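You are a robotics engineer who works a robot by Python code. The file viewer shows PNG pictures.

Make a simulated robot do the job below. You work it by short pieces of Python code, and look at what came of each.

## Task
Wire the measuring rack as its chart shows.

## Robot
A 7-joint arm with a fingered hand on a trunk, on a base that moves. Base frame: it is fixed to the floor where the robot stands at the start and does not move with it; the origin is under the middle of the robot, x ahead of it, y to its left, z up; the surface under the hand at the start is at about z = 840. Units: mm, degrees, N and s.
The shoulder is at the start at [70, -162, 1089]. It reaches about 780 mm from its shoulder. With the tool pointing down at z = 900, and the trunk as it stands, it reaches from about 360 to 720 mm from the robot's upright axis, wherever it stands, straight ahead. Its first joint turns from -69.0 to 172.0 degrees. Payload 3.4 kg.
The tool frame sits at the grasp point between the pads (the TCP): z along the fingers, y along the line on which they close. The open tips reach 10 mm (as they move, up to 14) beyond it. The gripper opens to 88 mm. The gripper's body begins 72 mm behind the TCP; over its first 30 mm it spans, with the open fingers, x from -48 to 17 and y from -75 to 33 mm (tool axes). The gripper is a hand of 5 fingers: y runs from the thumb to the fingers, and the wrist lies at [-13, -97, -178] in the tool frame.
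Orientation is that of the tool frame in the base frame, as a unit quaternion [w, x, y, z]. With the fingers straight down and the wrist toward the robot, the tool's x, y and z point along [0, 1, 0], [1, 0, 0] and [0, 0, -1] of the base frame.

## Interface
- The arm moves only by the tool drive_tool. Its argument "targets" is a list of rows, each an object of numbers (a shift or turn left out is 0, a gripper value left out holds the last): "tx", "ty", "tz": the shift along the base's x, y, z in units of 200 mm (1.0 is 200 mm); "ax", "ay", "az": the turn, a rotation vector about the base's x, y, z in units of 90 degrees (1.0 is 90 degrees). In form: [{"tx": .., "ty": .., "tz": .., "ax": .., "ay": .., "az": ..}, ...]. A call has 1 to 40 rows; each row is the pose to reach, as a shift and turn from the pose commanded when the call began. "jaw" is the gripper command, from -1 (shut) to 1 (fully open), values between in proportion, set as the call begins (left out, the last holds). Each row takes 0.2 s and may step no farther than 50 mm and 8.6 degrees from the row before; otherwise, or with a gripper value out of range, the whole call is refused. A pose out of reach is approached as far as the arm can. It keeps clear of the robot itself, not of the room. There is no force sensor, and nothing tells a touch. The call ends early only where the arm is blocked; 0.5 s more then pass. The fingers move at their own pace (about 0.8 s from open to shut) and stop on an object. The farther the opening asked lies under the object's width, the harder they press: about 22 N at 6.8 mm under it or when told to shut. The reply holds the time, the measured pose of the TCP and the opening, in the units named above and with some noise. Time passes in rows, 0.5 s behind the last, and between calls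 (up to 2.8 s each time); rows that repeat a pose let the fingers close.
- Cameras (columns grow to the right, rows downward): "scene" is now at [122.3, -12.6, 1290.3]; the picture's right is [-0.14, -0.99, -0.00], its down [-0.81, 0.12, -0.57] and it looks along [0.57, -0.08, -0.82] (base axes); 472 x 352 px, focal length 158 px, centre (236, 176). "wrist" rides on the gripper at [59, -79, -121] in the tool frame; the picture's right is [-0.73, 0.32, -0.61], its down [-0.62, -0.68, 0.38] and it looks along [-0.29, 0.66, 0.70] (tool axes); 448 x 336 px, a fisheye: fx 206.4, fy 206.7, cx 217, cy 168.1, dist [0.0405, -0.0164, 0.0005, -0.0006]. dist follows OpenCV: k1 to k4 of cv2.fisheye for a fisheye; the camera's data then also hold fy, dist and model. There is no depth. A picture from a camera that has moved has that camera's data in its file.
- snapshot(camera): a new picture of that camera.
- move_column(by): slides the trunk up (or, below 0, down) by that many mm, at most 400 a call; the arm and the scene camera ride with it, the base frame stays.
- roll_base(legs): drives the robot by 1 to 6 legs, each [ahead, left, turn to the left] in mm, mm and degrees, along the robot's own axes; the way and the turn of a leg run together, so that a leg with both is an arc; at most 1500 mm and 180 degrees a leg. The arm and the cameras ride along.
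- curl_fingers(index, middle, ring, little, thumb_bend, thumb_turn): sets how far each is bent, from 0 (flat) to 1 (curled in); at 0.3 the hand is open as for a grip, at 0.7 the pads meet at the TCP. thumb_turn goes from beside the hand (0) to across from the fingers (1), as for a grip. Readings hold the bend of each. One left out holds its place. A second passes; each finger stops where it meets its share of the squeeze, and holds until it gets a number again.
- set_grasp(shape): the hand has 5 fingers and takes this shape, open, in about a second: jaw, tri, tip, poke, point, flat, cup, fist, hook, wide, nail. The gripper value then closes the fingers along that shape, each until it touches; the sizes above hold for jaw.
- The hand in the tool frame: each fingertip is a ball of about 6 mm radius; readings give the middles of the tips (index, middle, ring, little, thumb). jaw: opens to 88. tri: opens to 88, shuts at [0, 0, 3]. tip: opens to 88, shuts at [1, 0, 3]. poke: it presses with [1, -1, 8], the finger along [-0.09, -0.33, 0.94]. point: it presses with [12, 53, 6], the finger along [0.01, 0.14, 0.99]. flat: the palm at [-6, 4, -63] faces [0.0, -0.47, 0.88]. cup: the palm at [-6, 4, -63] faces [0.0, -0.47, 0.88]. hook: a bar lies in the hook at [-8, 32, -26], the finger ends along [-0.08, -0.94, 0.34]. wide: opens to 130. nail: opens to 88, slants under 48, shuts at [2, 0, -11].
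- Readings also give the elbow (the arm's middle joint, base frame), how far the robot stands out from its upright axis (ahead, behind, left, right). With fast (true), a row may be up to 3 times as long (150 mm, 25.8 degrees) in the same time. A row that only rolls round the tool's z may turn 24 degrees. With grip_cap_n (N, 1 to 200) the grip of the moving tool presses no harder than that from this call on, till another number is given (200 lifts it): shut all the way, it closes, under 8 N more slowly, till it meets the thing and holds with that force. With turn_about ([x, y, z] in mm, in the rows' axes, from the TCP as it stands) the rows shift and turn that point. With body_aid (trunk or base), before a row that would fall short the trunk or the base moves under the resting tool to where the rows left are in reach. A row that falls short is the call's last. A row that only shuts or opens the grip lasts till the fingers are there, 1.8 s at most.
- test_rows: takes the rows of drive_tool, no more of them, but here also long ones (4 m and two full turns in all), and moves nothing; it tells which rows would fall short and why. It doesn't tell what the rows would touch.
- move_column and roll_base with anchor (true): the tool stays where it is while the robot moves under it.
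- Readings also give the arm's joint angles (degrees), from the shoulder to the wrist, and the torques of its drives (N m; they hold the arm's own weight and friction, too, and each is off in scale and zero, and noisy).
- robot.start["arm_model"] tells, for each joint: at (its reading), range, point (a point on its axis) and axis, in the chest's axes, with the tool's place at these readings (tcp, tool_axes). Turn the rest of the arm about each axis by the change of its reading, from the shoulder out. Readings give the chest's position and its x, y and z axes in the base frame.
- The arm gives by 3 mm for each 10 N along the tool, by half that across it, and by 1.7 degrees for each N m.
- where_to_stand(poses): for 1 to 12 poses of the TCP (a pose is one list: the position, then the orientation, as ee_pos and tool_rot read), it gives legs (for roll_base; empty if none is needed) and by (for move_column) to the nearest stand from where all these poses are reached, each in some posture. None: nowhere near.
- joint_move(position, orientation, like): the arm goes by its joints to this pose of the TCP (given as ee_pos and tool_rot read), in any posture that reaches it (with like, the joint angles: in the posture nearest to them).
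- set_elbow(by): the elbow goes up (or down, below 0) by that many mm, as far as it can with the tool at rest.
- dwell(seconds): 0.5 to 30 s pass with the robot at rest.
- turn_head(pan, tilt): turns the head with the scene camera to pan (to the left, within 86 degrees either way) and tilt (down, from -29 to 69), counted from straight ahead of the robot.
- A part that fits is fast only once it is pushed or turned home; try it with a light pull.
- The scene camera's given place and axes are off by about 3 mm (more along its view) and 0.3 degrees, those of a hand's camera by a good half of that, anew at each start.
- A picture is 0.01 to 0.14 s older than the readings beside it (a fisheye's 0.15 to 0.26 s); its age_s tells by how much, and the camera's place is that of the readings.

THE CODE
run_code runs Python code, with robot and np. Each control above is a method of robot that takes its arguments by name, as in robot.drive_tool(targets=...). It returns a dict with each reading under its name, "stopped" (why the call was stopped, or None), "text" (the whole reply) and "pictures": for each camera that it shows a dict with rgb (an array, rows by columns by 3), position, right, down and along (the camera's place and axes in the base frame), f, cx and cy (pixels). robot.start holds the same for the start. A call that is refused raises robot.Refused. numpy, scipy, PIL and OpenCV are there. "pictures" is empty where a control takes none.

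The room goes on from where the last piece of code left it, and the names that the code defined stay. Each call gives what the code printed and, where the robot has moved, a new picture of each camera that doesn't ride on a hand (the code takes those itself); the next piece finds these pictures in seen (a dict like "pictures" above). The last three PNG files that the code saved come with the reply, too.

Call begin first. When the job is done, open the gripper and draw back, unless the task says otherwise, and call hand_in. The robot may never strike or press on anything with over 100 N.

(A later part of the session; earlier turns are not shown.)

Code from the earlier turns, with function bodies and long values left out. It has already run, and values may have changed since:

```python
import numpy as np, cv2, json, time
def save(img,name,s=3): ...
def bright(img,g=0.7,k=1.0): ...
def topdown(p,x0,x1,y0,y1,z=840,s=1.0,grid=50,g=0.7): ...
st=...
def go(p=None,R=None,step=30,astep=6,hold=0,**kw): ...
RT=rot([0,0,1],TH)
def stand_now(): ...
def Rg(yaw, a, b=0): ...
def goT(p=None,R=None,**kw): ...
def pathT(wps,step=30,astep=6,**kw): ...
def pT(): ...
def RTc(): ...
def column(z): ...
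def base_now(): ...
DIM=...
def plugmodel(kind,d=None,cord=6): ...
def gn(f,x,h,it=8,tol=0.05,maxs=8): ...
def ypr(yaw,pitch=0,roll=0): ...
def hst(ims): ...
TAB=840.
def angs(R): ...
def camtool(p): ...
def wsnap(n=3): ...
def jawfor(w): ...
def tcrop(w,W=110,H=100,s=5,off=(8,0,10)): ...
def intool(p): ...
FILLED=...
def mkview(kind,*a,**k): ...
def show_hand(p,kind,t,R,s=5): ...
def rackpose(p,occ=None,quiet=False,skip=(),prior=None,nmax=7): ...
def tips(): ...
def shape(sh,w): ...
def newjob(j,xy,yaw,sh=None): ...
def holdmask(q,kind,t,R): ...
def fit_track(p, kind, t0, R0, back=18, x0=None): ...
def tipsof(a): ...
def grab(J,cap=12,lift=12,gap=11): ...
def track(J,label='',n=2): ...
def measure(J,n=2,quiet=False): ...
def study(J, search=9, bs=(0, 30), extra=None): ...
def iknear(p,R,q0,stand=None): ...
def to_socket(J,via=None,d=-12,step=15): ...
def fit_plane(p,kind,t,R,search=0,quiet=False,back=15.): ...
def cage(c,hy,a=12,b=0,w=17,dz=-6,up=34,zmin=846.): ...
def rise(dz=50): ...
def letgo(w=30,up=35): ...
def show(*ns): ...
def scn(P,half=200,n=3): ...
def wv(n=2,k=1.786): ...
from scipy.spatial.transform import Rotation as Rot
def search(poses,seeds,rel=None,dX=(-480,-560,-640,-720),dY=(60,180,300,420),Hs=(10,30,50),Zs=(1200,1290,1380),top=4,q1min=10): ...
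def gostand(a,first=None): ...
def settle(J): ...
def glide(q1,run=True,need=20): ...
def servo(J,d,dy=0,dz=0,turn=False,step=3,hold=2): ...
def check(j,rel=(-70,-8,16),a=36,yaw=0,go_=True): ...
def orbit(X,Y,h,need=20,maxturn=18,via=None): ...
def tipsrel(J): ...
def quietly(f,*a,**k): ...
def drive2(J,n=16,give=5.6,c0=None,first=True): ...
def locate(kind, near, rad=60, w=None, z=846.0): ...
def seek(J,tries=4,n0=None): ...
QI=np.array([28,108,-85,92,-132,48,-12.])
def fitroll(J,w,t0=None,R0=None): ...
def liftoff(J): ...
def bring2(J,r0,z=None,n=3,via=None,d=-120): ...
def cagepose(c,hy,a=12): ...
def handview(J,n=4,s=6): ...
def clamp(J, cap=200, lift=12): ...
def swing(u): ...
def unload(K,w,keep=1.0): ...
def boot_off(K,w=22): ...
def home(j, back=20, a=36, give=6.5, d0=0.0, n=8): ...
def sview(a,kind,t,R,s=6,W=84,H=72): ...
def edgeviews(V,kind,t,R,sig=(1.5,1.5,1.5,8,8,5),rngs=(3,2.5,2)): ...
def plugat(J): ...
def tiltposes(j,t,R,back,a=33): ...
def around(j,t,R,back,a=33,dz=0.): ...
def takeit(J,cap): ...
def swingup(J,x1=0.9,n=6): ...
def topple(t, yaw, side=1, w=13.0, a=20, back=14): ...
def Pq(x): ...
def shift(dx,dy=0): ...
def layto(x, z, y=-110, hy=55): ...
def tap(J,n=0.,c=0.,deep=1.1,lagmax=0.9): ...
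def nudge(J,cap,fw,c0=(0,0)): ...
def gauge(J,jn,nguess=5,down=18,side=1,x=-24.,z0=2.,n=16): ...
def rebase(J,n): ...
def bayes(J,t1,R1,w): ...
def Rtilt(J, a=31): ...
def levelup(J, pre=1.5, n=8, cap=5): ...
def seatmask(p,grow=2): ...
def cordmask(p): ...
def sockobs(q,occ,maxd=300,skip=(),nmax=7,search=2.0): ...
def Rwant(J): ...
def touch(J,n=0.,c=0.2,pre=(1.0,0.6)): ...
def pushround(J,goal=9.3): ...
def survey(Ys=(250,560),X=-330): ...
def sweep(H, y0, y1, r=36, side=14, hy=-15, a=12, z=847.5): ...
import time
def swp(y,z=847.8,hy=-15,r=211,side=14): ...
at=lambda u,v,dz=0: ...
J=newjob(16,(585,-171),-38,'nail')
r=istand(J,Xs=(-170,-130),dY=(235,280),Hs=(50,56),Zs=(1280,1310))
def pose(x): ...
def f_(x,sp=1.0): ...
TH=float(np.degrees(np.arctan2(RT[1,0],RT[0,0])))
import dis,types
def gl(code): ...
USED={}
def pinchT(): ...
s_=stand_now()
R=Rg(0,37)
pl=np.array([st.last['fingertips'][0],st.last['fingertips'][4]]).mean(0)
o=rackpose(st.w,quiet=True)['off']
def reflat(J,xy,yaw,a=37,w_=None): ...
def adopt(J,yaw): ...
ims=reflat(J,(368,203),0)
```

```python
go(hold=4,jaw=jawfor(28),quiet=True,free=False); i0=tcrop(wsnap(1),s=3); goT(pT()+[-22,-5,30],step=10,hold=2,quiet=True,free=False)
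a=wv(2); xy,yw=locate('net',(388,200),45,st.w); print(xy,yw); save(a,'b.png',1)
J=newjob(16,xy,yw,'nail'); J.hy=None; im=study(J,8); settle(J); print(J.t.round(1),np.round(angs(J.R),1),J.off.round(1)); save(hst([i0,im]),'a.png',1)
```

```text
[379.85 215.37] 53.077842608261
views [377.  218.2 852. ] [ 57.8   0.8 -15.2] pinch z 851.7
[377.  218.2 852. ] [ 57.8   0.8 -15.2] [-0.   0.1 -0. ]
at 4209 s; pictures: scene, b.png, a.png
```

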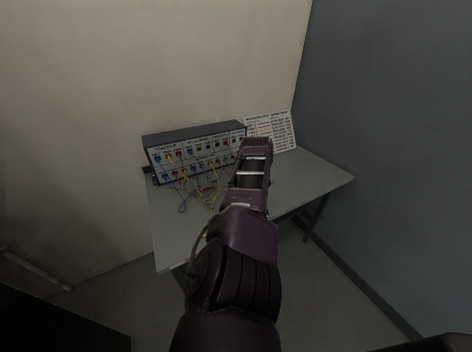

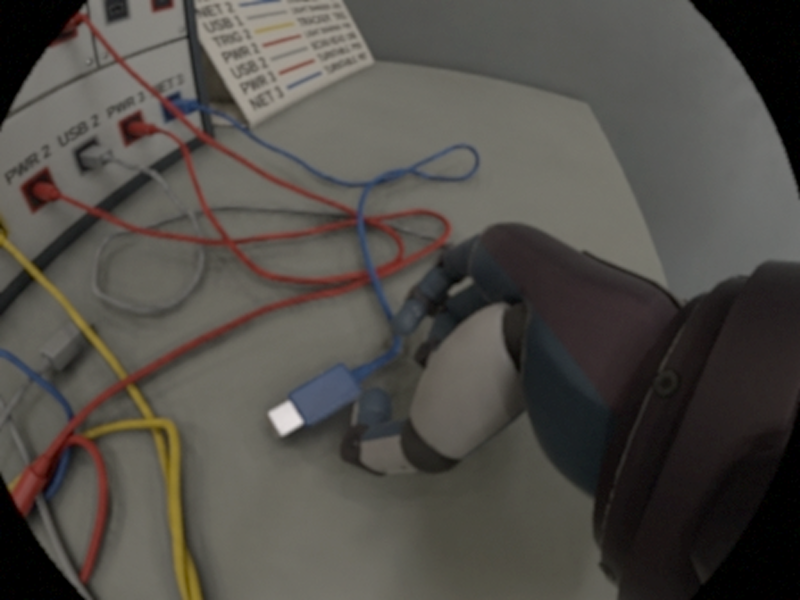

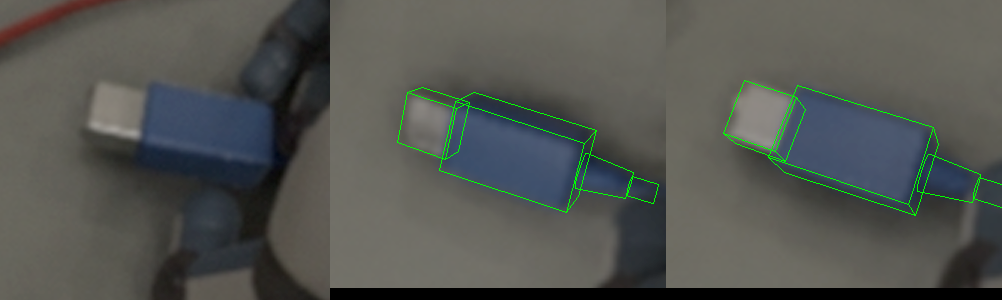

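```python
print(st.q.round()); show('gp'); show('fit_plane')
im=study(J,3,bs=(0,30,-20)); print(J.t.round(1),np.round(angs(J.R),1),J.off.round(1)); save(im,'a.png',1); save(wv(3),'b.png',1)
```

```text
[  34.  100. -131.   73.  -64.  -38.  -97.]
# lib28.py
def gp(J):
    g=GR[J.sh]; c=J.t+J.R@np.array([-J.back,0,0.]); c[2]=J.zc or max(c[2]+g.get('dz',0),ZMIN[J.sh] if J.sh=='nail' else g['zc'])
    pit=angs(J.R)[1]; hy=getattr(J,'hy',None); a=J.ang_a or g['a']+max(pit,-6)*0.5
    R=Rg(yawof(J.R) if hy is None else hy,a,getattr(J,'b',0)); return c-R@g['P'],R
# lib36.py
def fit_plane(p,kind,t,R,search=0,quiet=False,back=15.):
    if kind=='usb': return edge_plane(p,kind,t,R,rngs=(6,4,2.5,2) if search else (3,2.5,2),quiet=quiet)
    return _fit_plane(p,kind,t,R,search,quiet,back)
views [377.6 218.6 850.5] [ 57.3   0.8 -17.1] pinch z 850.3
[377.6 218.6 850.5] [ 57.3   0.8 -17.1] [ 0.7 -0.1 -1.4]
at 4216 s; pictures: scene, a.png, b.png
```

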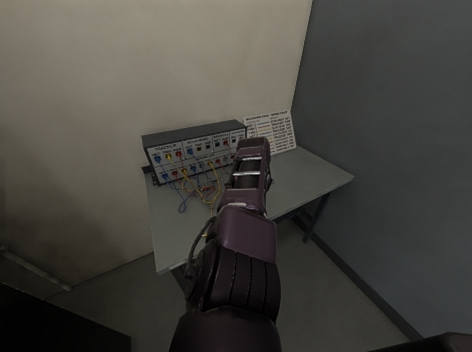

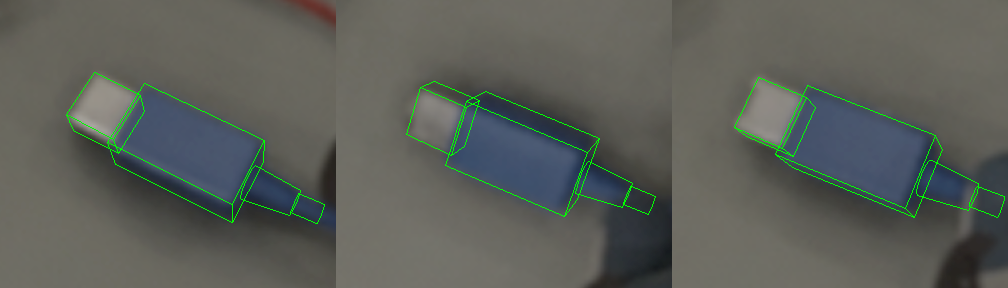

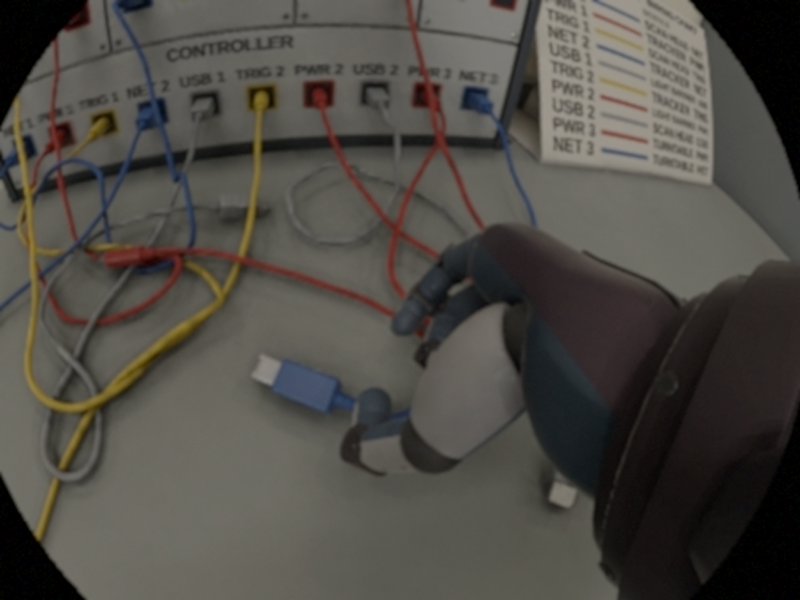

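```python
J.b=-13; J.zc=850.2; J.back=19; J.ang_a=35; ims=grab(J,cap=200,lift=15); save(hst(ims),'a.png',1); print(np.round(angs(J.Rgr),1))
w=wsnap(3); print(fitroll(J,w)[0]); save(handview(J),'b.png',1.3)
```

```text
off [ 0.3 -0.2 -0.8] shut ix [1.5, 11.4, -10.4] th [2.4, -15.0, -12.1] d 26.5 w 11.5
fit net [378.4 219.  850.5] [ 64.1   0.8 -17.1] rms 4.0
pinch in plug [-20.   -1.    0.4] in-hand a 33.3
lift trk [-0.6 -0.3  1.4] dp [-0.5 -0.2 -0.9 -0.4  1.4] rms 5 ix [1.5, 11.4, -10.4] th [2.4, -15.0, -12.1] d 26.5 w 11.4
[ 64.1   0.8 -17.1]
[0.03 0.2  0.7  2.89]
at 4223 s; pictures: scene, a.png, b.png
```

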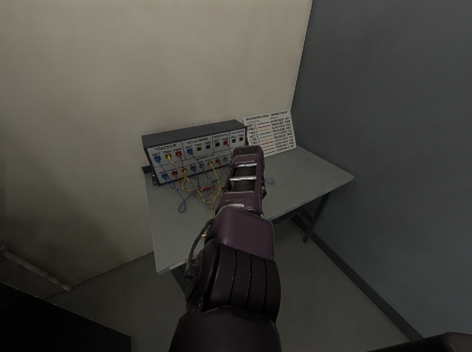

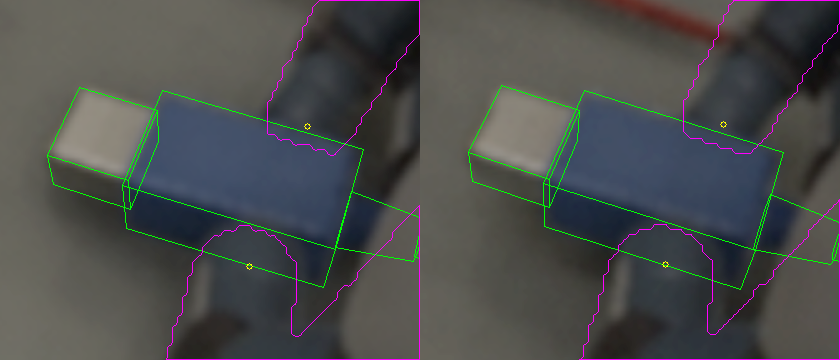

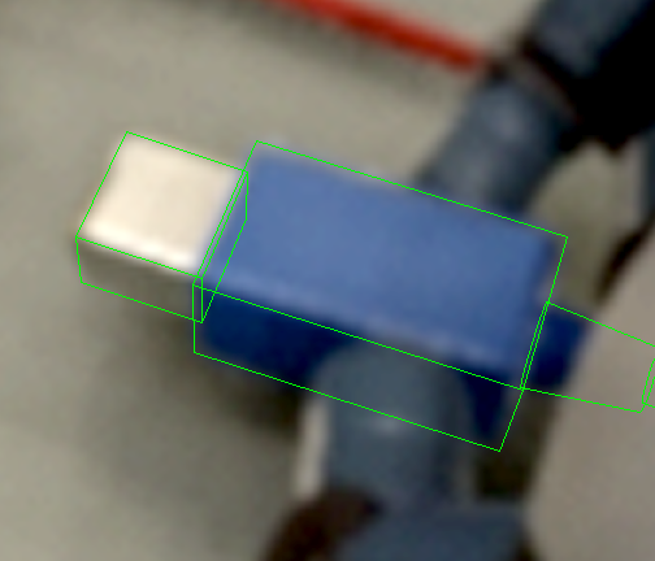

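```python
def fit6(J,w,wy=2.,sp=8.,show_=True):
    q=intool(w); parts=plugmodel(J.kind); t0,R0=J.th,J.Rh; b=np.array([-J.back,0,0.]); P0=t0+R0@b; Tp=tipsof(w)
    def pose(x):
        R=R0@Rot.from_rotvec(np.radians(x[3:])).as_matrix(); return P0+R0@x[:3]-R@b,R
    x=np.zeros(6)
    for k in range(3):
        t,R=pose(x); vw=mkview(J.kind,q,parts,t,R,margin=4 if k==0 else 3,occ=holdmask(q,J.kind,t,R),sig=1.05,wl=1.0)
        if k: vw.reweight(parts,t,R,k=10)
        def res(x):
            t,R=pose(x); c=(Tp-t)@R; yw=np.degrees((c[0,0]-c[1,0])/(c[1,1]-c[0,1]))
            return np.r_[vw.res(parts,t,R).ravel()/25,c[:,1].mean()/0.5,c[:,2].mean()/2.5,yw/wy/2,x[4]/sp,x[3]/10]
        x,r_,H_=gn(res,x,[.3,.3,.3,1.5,1.5,1.],it=8)
    t,R=pose(x); c=(Tp-t)@R
    if show_: print('fit6',x.round(1),'sd',np.sqrt(np.diag(np.linalg.inv(H_))).round(1),'tips in plug',c.round(1).tolist(),'a %.1f'%np.degrees(np.arcsin(R[2,0])))
    return t,R
w=wsnap(5); t6,R6=fit6(J,w); im0=show_hand(w,J.kind,t6,R6)
rise(45); pathT([(np.array([385,200,930.]),Rg(30,34,-6)),(np.array([395,190,945.]),Rg(0,34))],step=14,astep=5,hold=2,quiet=True); print(st.q.round())
im1=track(J,'up'); w=wsnap(5); t6,R6=fit6(J,w); save(hst([im0,im1,show_hand(w,J.kind,t6,R6)]),'a.png',1); save(wv(2),'b.png',1)
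```

```text
fit6 [ 0.5 -1.2 -2.3  2.1  4.9 -2.1] sd [0.2 0.3 0.6 1.4 1.4 0.9] tips in plug [[-20.3, -12.6, 2.3], [-20.2, 13.7, 4.8]] a 36.7
[ -26.  116.  -63.   89.   50.  -28. -154.]
up trk [-0.9 -0.1  2.4] dp [-0.9  0.  -0.2 -0.4  2.8] rms 8 ix [2.7, 10.4, -10.5] th [2.4, -15.0, -12.1] d 25.5 w 11.4
fit6 [ 0.8 -1.6 -2.8  1.   3.5 -1.4] sd [0.1 0.3 0.5 1.5 1.  0.6] tips in plug [[-19.3, -11.6, 2.9], [-19.6, 13.8, 4.8]] a 33.8
at 4228 s; pictures: scene, a.png, b.png
```

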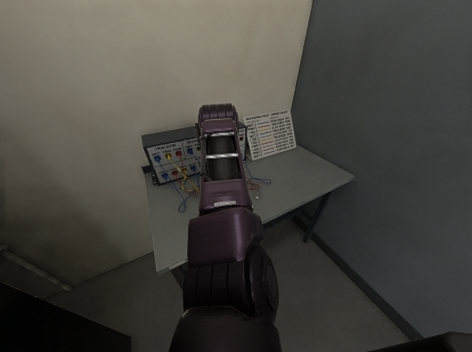

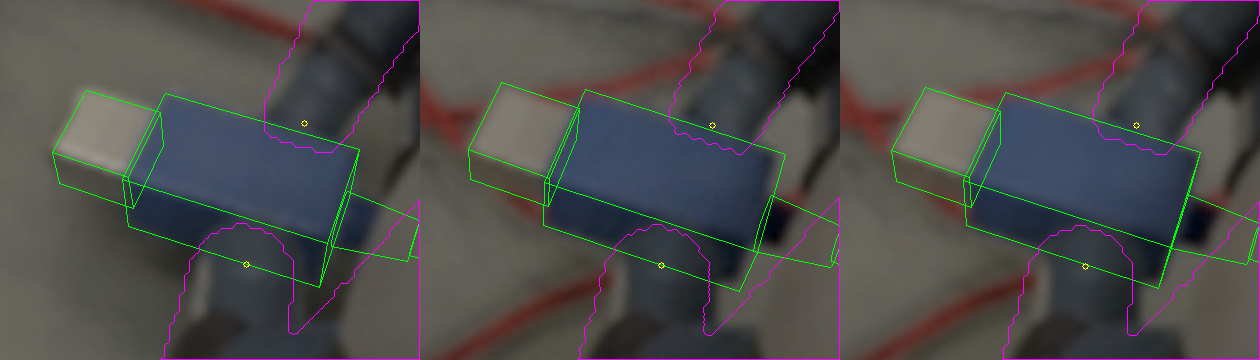

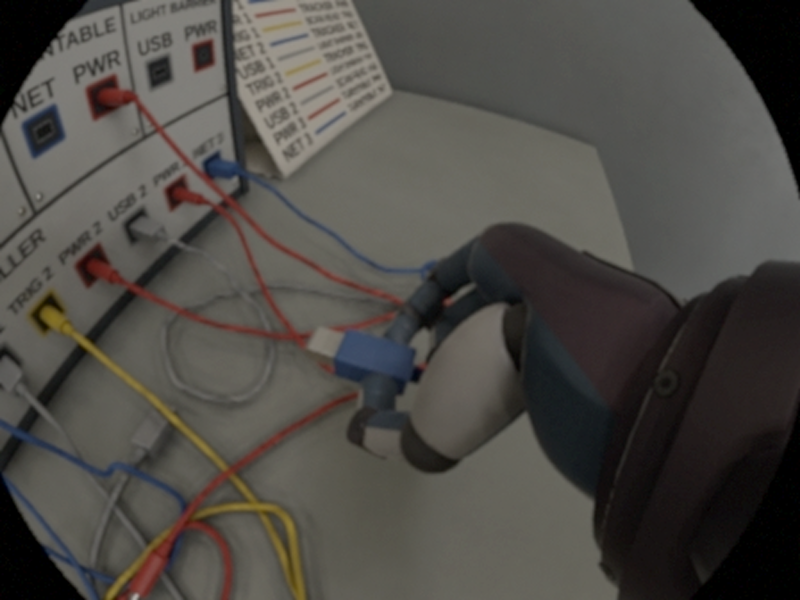

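```python
def adopt6(J,w,**k):
    t,R=fit6(J,w,**k); t,R=fit_track(w,J.kind,t,R,J.back); J.th0,J.Rh0=t,R; J.th,J.Rh=t,R; J.w0=w; cc=R.T@(tipsof(w).mean(0)-t); J.back=-cc[0]; J.c0=cc; J.x2=None; J.based=1; J.post=None
adopt6(J,w); J.b=0
s_=stand_now(); q1,e_,m_=iknear(np.array([395,170,965.]),Rg(0,34),np.array([22,102,-92,90,-145,49,21.]),s_); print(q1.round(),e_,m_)
show('qsplit'); show('_leg'); Q=glide(q1,run=False)
```

```text
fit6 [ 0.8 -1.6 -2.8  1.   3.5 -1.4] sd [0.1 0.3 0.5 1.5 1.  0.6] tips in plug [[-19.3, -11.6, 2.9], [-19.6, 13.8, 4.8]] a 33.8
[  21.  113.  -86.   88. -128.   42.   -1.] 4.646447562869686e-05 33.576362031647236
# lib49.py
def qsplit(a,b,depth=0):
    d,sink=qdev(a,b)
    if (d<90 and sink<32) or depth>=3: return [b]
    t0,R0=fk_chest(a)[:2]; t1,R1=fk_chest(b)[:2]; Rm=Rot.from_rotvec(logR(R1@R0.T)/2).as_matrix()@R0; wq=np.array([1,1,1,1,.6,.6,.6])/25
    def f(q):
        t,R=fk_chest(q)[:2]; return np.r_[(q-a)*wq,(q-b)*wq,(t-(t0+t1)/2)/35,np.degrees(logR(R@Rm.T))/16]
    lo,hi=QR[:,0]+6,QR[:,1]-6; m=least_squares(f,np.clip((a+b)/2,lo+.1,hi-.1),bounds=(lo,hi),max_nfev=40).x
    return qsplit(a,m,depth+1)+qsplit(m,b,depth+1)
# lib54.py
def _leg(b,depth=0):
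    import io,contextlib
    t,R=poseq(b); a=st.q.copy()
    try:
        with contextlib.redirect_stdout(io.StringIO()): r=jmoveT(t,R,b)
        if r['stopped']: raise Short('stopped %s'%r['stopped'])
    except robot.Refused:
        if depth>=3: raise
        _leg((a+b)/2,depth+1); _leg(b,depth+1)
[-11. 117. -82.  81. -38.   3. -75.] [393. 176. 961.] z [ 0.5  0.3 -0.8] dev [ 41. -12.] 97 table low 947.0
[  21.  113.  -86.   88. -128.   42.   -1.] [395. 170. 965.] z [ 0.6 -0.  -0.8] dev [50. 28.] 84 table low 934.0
at 4228 s; pictures: none, as the robot has not moved
```

```python
quietly(column,1250); glide(q1); track(J,'flipped')
bring2(J,r[0],z=1000,n=1); to_socket(J,d=-12); servo(J,-6,turn=True); measure(J)
w=wsnap(5); t6,R6=fit6(J,w); save(handview(J),'a.png',1.3); print(stand_now().round(),tips())
```

```text
flipped trk [0.4 0.2 1.9] dp [ 0.4 -0.4 -0.4 -0.7  1.5] rms 6 ix [2.7, 10.4, -10.5] th [2.0, -13.9, -12.4] d 24.4 w 10.8
leg 1 [ 494.  169. 1009.] trk [0.7 0.2 2.9] dp [ 0.7 -0.1  0.  -2.   0.8] rms 7 ix [2.0, 10.6, -10.4] th [1.8, -14.9, -11.0] d 25.5 w 10.4
[  27.  111.  -92.  101. -138.   53.   12.] [ 494.  169. 1009.]
  tip [-13.9   0.6  -0.1] ang [-0. -0.  0.] trk [ 0.6 -0.   2.9] dp [ 0.6  0.  -0.  -2.   0.5] off [-0.8 -0.4  0. ] n 5
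  tip [-6.5  0.5  0.2] ang [-0. -0.  0.] trk [ 0.5 -0.1  3. ] dp [ 0.5  0.1 -0.1 -2.1  0.6] off [-0.7  0.2  0.4] n 5
fit6 [ 0.4 -0.2 -0.5 -1.2  3.7 -2.5] sd [0.2 0.4 0.6 2.2 1.9 1.1] tips in plug [[-19.8, -11.6, 3.1], [-21.5, 14.1, 5.2]] a 36.7
[-131.  445.   56. 1310.] ix [2.0, 10.6, -10.4] th [2.6, -15.2, -11.9] d 25.9 w 10.3
at 4242 s; pictures: scene, a.png
```

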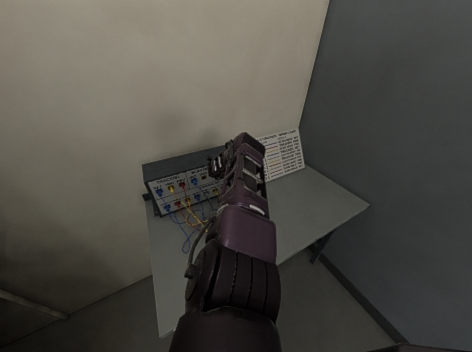

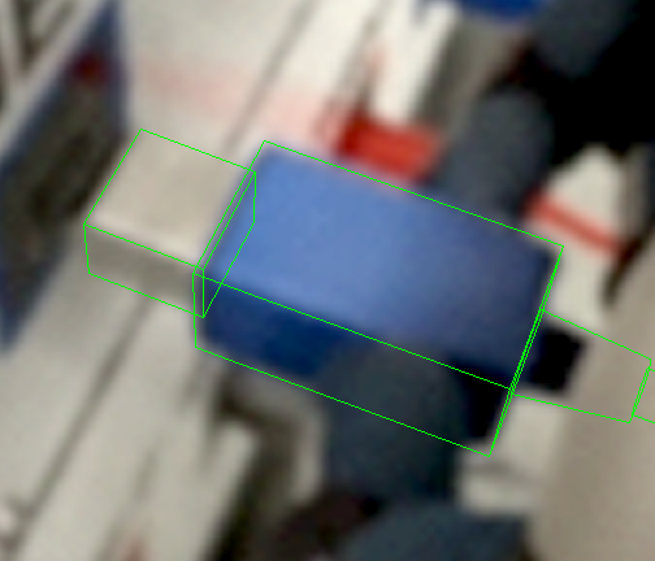

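```python
ok=seek(J,3,n0=0.8); print(ok,tips()); save(handview(J),'a.png',1.3)
```

```text
peck 0.8 0.0 IN X [-0.8, -0.5, -0.5, 0.5, 1.9, 2.6] n,c 1.4 -0.8 ang [ 2.  1. -1.] dp [ 0.6 -0.3 -1.2 -0.1  2. ]
True ix [3.9, 10.6, -10.0] th [2.2, -13.8, -11.6] d 24.5 w 9.9
at 4250 s; pictures: scene, a.png
```

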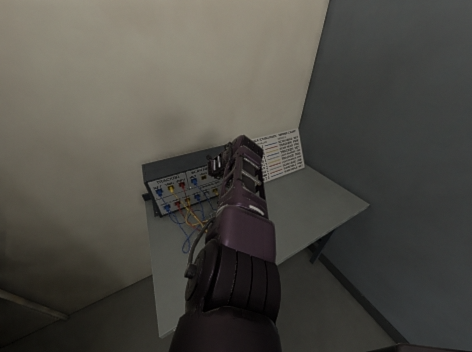

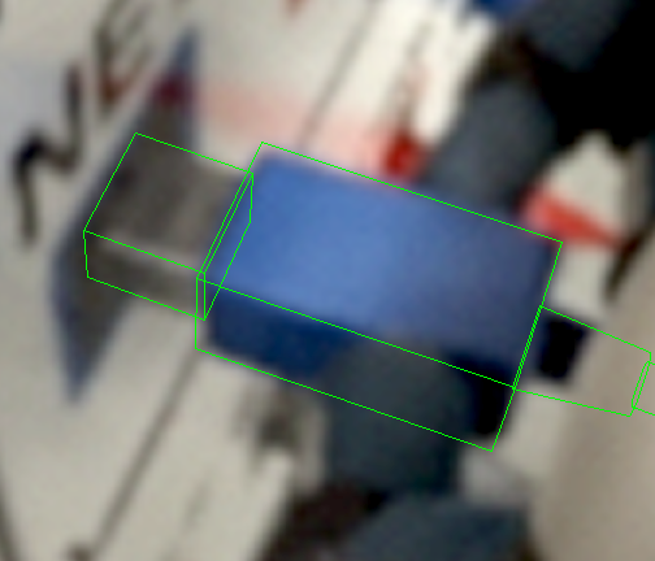

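```python
print(tipsrel(J).round(1)); im=drive2(J,c0=(0,3.0)); save(im,'a.png',1); print(J.rel.round(1))
```

```text
[-28.6  -1.5   3.3]
depth/give(y,z) 3.7/0.4(-1.5,3.8) 5.2/0.9(-1.0,2.9) 6.0/2.4(-0.4,3.4) 7.1/3.1(-0.8,2.2) 7.6/4.0(-0.7,2.8) 8.3/4.5(-0.8,3.6) 9.2/4.1(-0.4,3.3) 9.9/4.9(-0.1,3.3) 12.8/5.0(0.4,3.0) 13.9/5.4(0.2,2.9) 14.4/5.9(-0.2,3.2) 14.2/5.2(-0.2,4.3) 14.0/5.5(0.4,3.0) 13.6/5.7(0.3,3.1) ix [1.7, 11.1, -11.3] th [-1.2, -13.6, -13.2] d 24.9 w 10.4
[13.6 -1.9  1.8]
at 4263 s; pictures: scene, a.png
```

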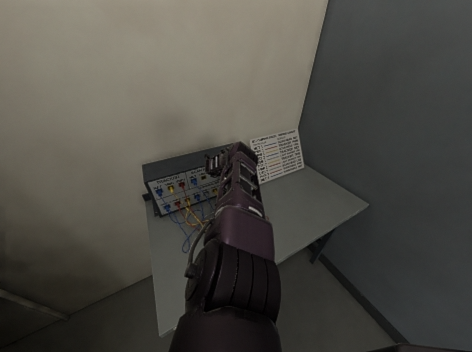

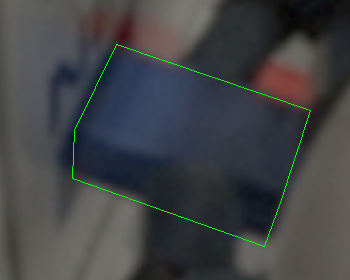

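```python
unload(J,26,1.5); FILLED[16]=0.; im=check(16,(-72,-10,34)); save(im if isinstance(im,np.ndarray) else im[-1],'a.png',1); save(wv(2),'b.png',1); print(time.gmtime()[3:5])
```

```text
TT NET depth,across,turn [ 0.21 -0.47 -2.27] n 4 off [ 0.4 -0.2 -0.4]
(9, 10)
at 4269 s; pictures: scene, a.png, b.png
```

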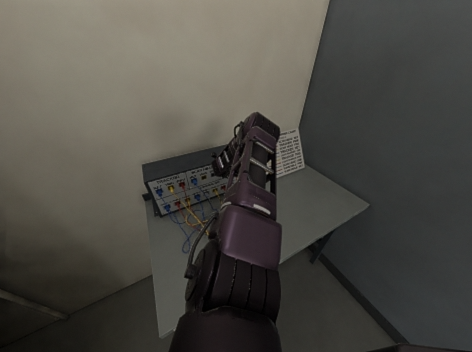

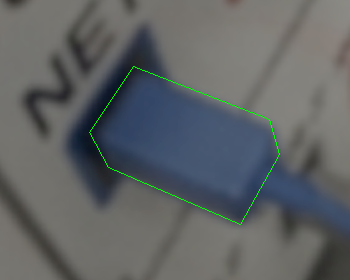

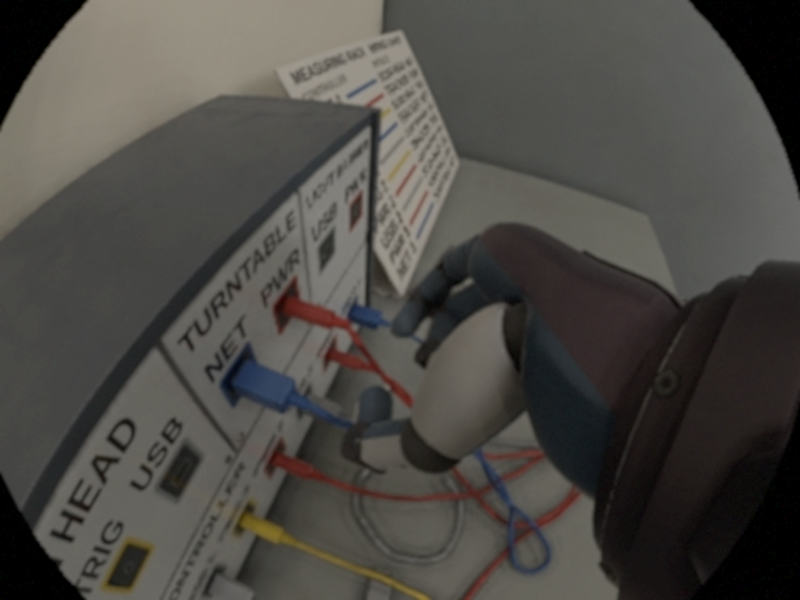

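```python
goT(pT()+[-70,0,30],step=16,hold=1,quiet=True); ims=survey((130,420))
print(len(ims),[i.shape for i in ims])
save(ims[0],'a.png',1); save(ims[1],'b.png',1); save(ims[-1],'c.png',1)
```

```text
2 [(661, 918, 3), (661, 918, 3)]
at 4282 s; pictures: scene, a.png, b.png, c.png
```

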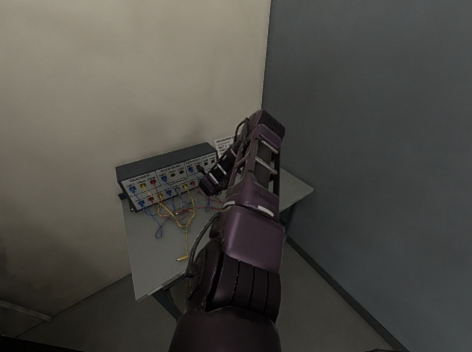

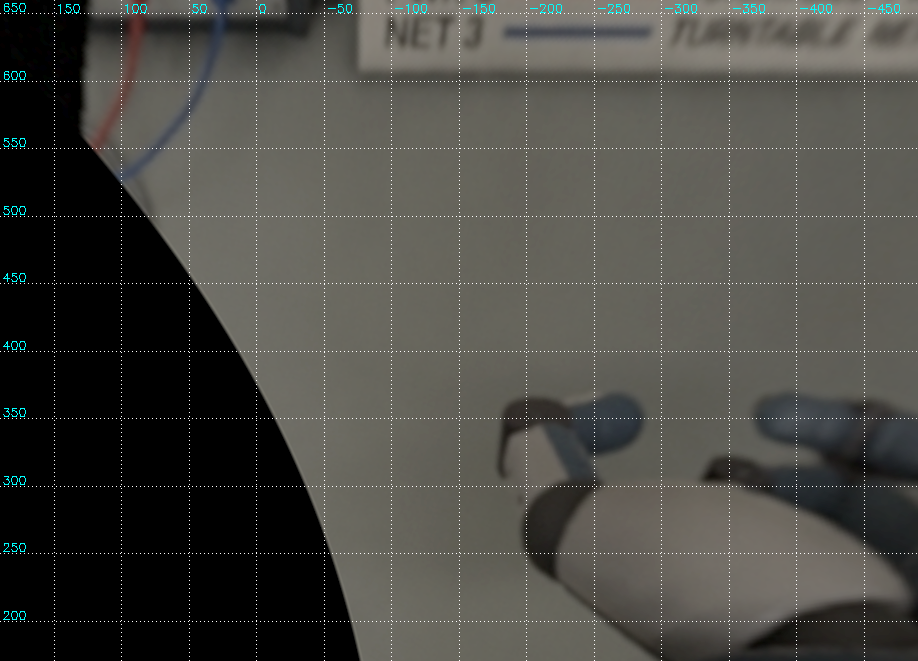

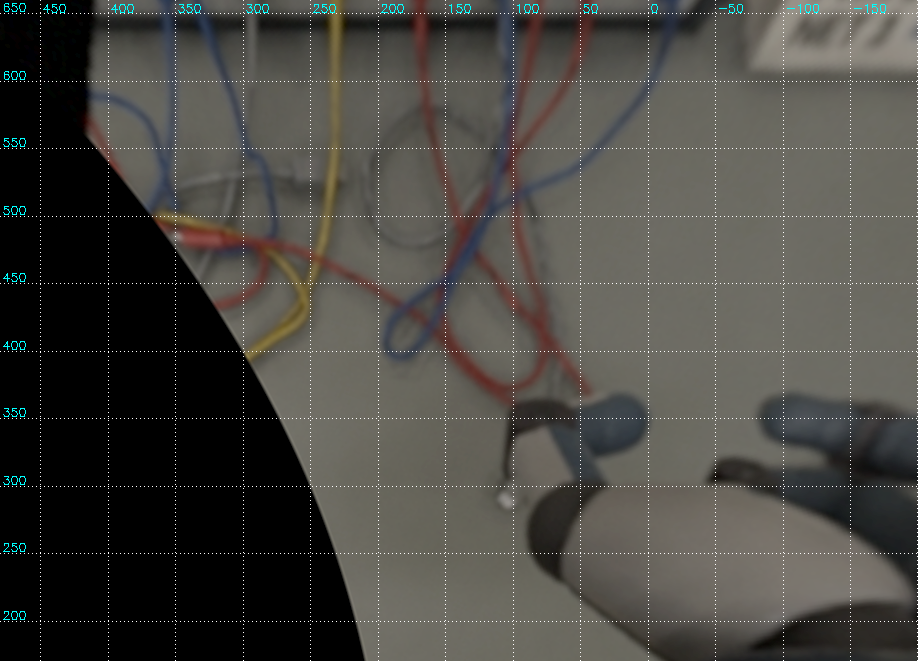

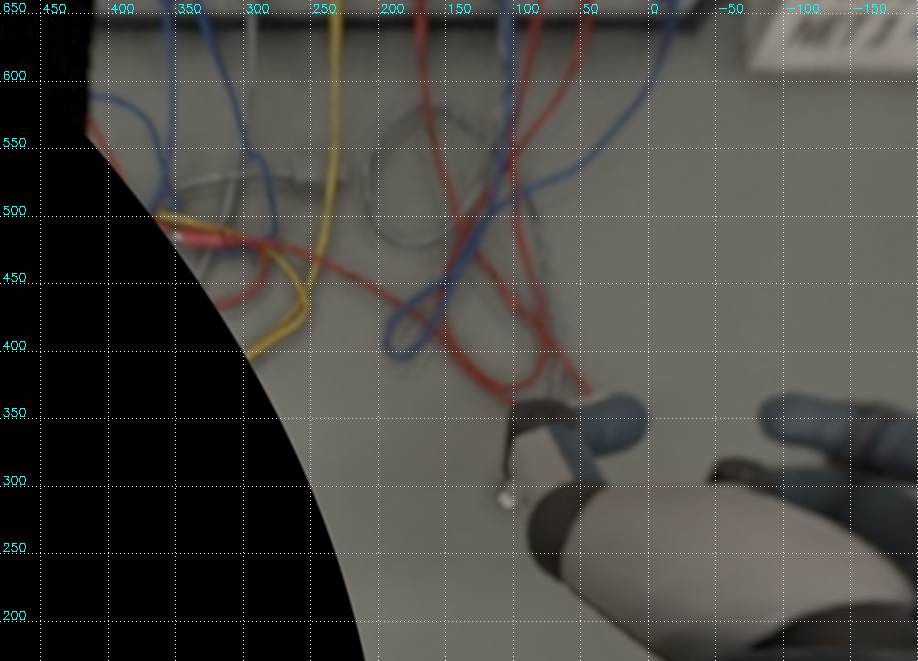

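```python
print(pT().round(),stand_now().round()); ims=survey((590,)); save(ims[0],'a.png',1); save(wv(4,2.2),'b.png',1); print(pT().round(),stand_now().round())
```

```text
[ 293.  142. 1120.] [-328.  413.   50. 1382.]
[ 291.  325. 1120.] [-328.  593.   50. 1379.]
at 4288 s; pictures: scene, a.png, b.png
```

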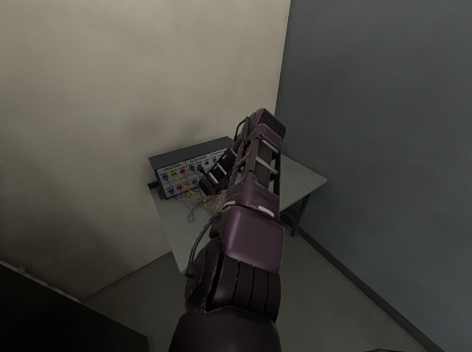

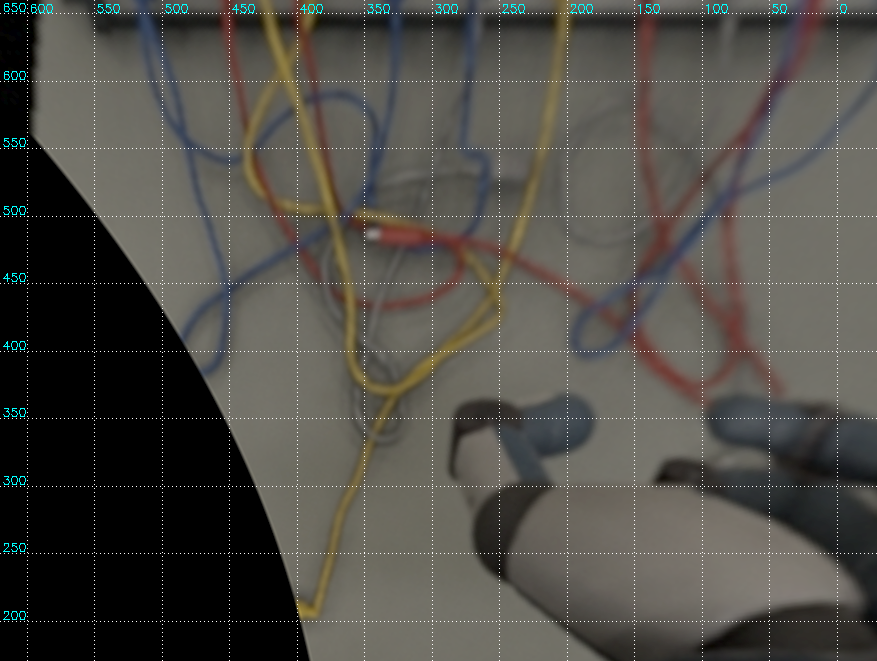

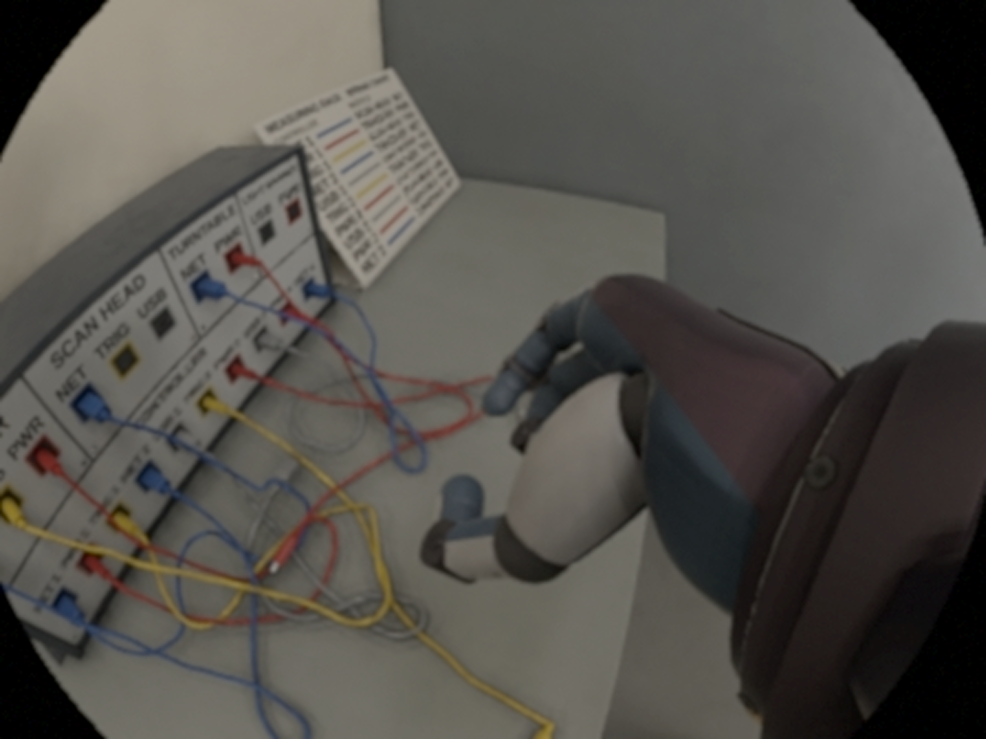

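```python
c0_=np.array([455,212,852.]); P=[cagepose(c0_+[0,0,60],38,18),cagepose(c0_,38,18),cagepose(c0_+[-120,-20,130],30,18)]
r=search(P,[QI],dX=(-620,-680,-740),dY=(120,200,280),Hs=(55,65,75),Zs=(1200,1250),top=4)
gostand(r[0]); shape('nail',18); V=[]
for dp_,b_ in (((-40,-30,70),25),((-20,-15,55),0)):
    p,R=cagepose(c0_+dp_,38,18); goT(p,Rg(38,18,b_),step=20,astep=6,hold=3,quiet=True); V.append(rackpose(wsnap(3),quiet=True))
save(np.hstack([cv2.resize(bright(v['rgb']),None,fx=1.6,fy=1.6,interpolation=cv2.INTER_CUBIC)[:,:560] for v in V]),'a.png',1)
save(np.hstack([topdown(v,380,560,130,380,z=855,s=2.2) for v in V]),'b.png',1); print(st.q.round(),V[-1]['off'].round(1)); show('tricurve'); show('cordmask')
```

```text
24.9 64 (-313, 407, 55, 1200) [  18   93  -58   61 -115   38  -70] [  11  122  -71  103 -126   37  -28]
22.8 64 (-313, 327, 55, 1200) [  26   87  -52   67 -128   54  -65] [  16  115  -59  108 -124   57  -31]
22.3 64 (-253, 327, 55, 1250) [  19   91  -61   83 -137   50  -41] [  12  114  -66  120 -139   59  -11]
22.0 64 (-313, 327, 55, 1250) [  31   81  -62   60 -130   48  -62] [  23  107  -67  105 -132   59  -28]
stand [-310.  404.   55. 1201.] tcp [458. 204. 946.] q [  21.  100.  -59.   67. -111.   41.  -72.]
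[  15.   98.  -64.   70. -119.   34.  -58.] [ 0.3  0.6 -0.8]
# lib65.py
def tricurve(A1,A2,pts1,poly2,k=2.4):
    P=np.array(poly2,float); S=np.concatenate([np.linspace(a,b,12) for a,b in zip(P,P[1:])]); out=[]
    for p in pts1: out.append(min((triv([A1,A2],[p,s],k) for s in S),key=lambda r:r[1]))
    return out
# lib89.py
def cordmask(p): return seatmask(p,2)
at 4300 s; pictures: scene, a.png, b.png
```

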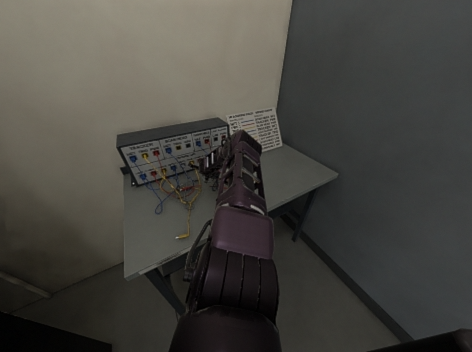

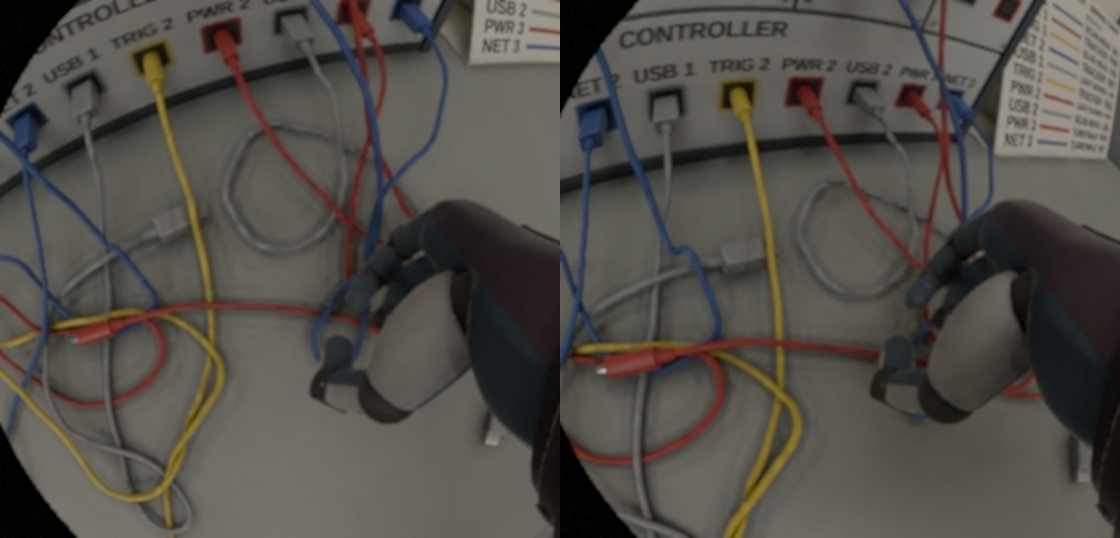

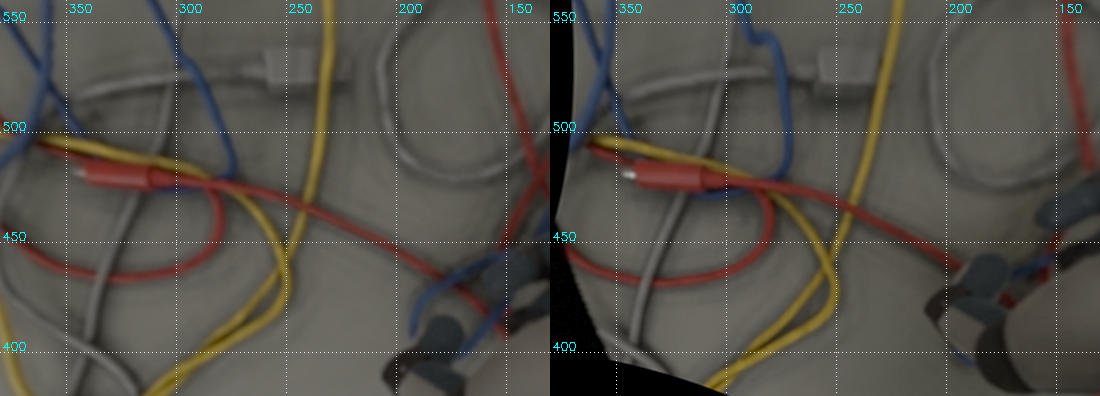

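```python
ims=cage((454,219,851),44,a=18,w=17,dz=-5.5,zmin=845.8); rise(40); ims.append(tcrop(wsnap(1),s=4)); print(tips())
save(hst(ims),'a.png',1); save(wv(2),'b.png',1)
```

```text
ix [4.7, -1.8, -12.7] th [3.3, -6.7, -13.6] d 5.2 w 0.0 [ 1.4  0.7 -0. ]
ix [3.4, 0.5, -11.0] th [1.6, -7.0, -12.6] d 7.9 w 0.0
at 4307 s; pictures: scene, a.png, b.png
```

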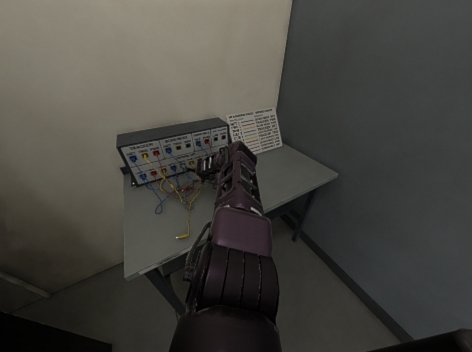

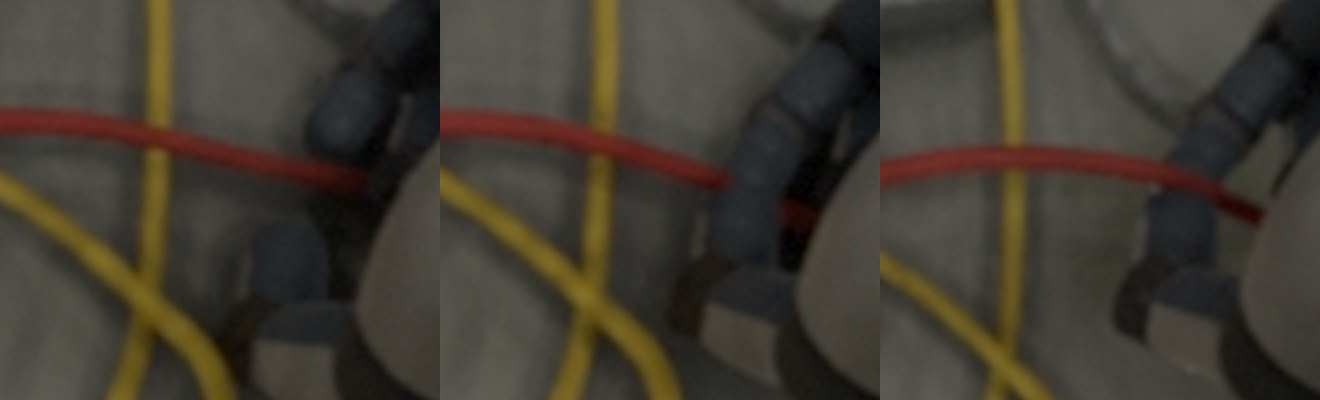

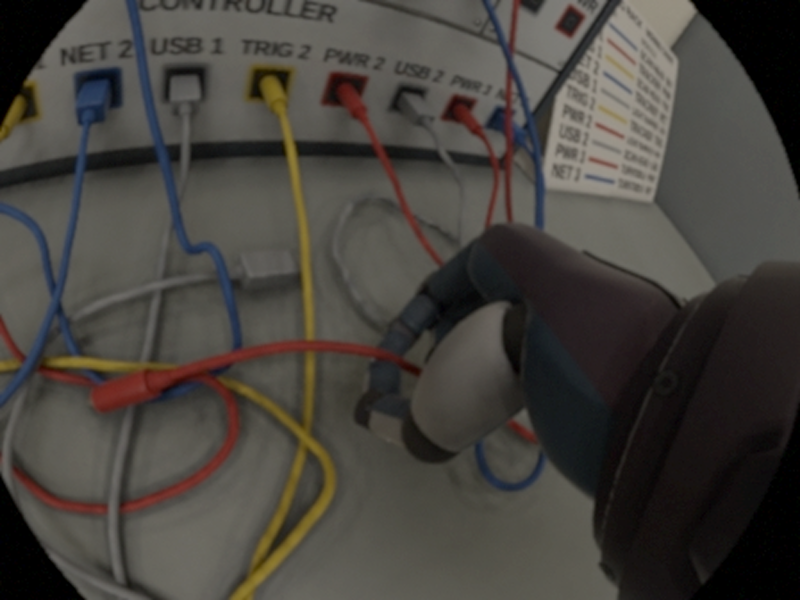

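```python
goT(pT()+[-25,0,55],step=12,hold=1,quiet=True,free=False); a=wv(1,1.2)
goT(pT()+[-95,-15,35],Rg(30,18),step=14,astep=4,hold=2,quiet=True,free=False); print(pT().round(),tips())
save(np.hstack([a,wv(2,1.2)]),'a.png',1); save(scn((400,150,880),220),'b.png',1)
```

```text
[334. 204. 964.] ix [3.4, 0.5, -11.0] th [1.6, -7.0, -12.6] d 7.9 w 0.0
at 4312 s; pictures: scene, a.png, b.png
```

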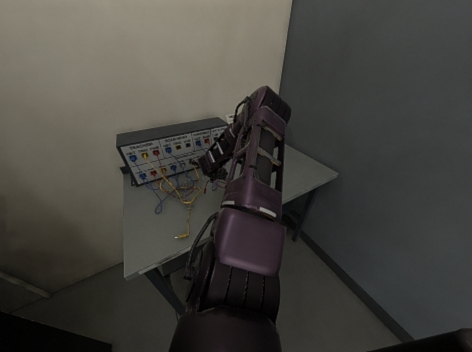

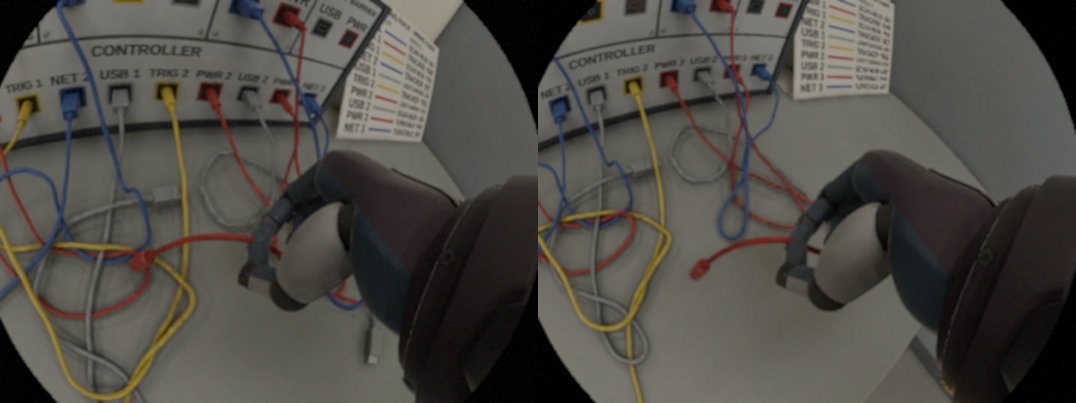

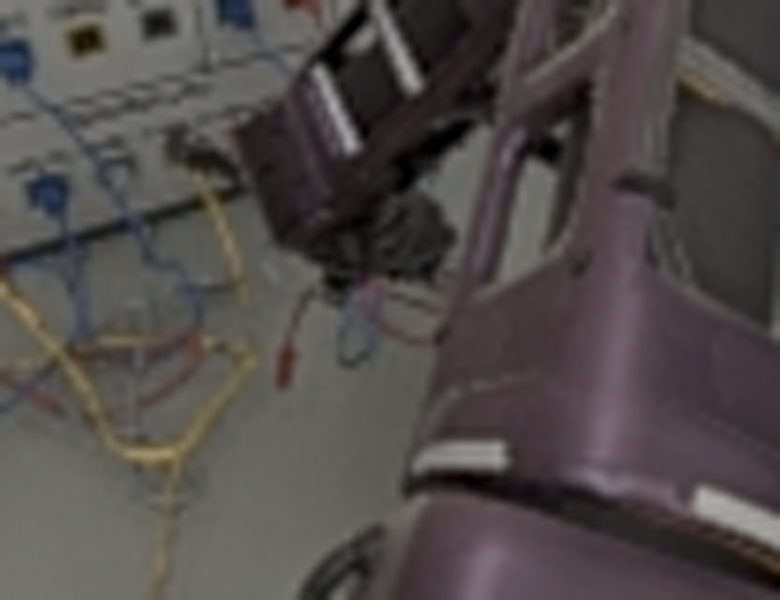

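```python
ims=[]; R=Rg(32,18)
for c_ in ((332,196,935),(305,178,895),(283,163,865)):
    goT(cagepose(c_,32,18)[0],R,step=9,hold=2,quiet=True,free=False); ims.append(wv(1,1.0)[60:320,60:360])
save(np.hstack(ims),'a.png',1.2); print(pT().round(),st.q.round())
```

```text
[285. 163. 853.] [  27.  109.  -97.  105. -158.   42.   -4.]
at 4317 s; pictures: scene, a.png
```

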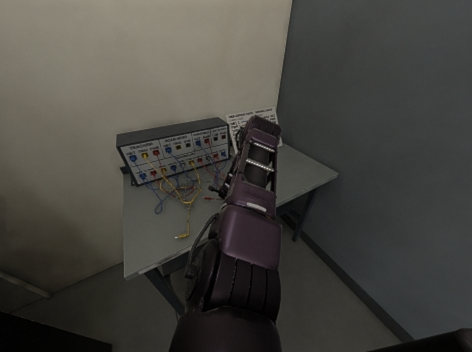

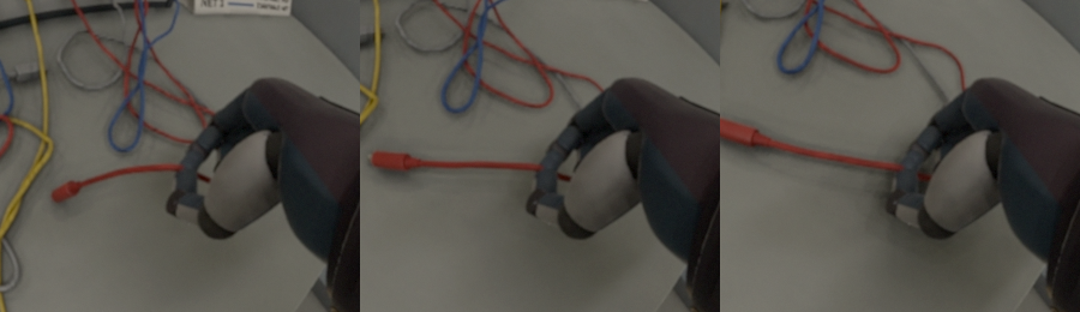

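```python
goT(cagepose((255,160,853),32,18)[0],R,step=7,hold=2,quiet=True,free=False); letgo(22,45)
goT([300,195,915],Rg(35,25),step=16,astep=5,hold=2,quiet=True); a=wv(3); save(a,'a.png',1); save(topdown(st.w,200,480,20,340,z=846,s=2),'b.png',1)
xy,yw=locate('pwr',(345,240),60,st.w); print(xy,yw)
```

```text
[346.81 242.86] 32.96907553787229
at 4323 s; pictures: scene, a.png, b.png
```

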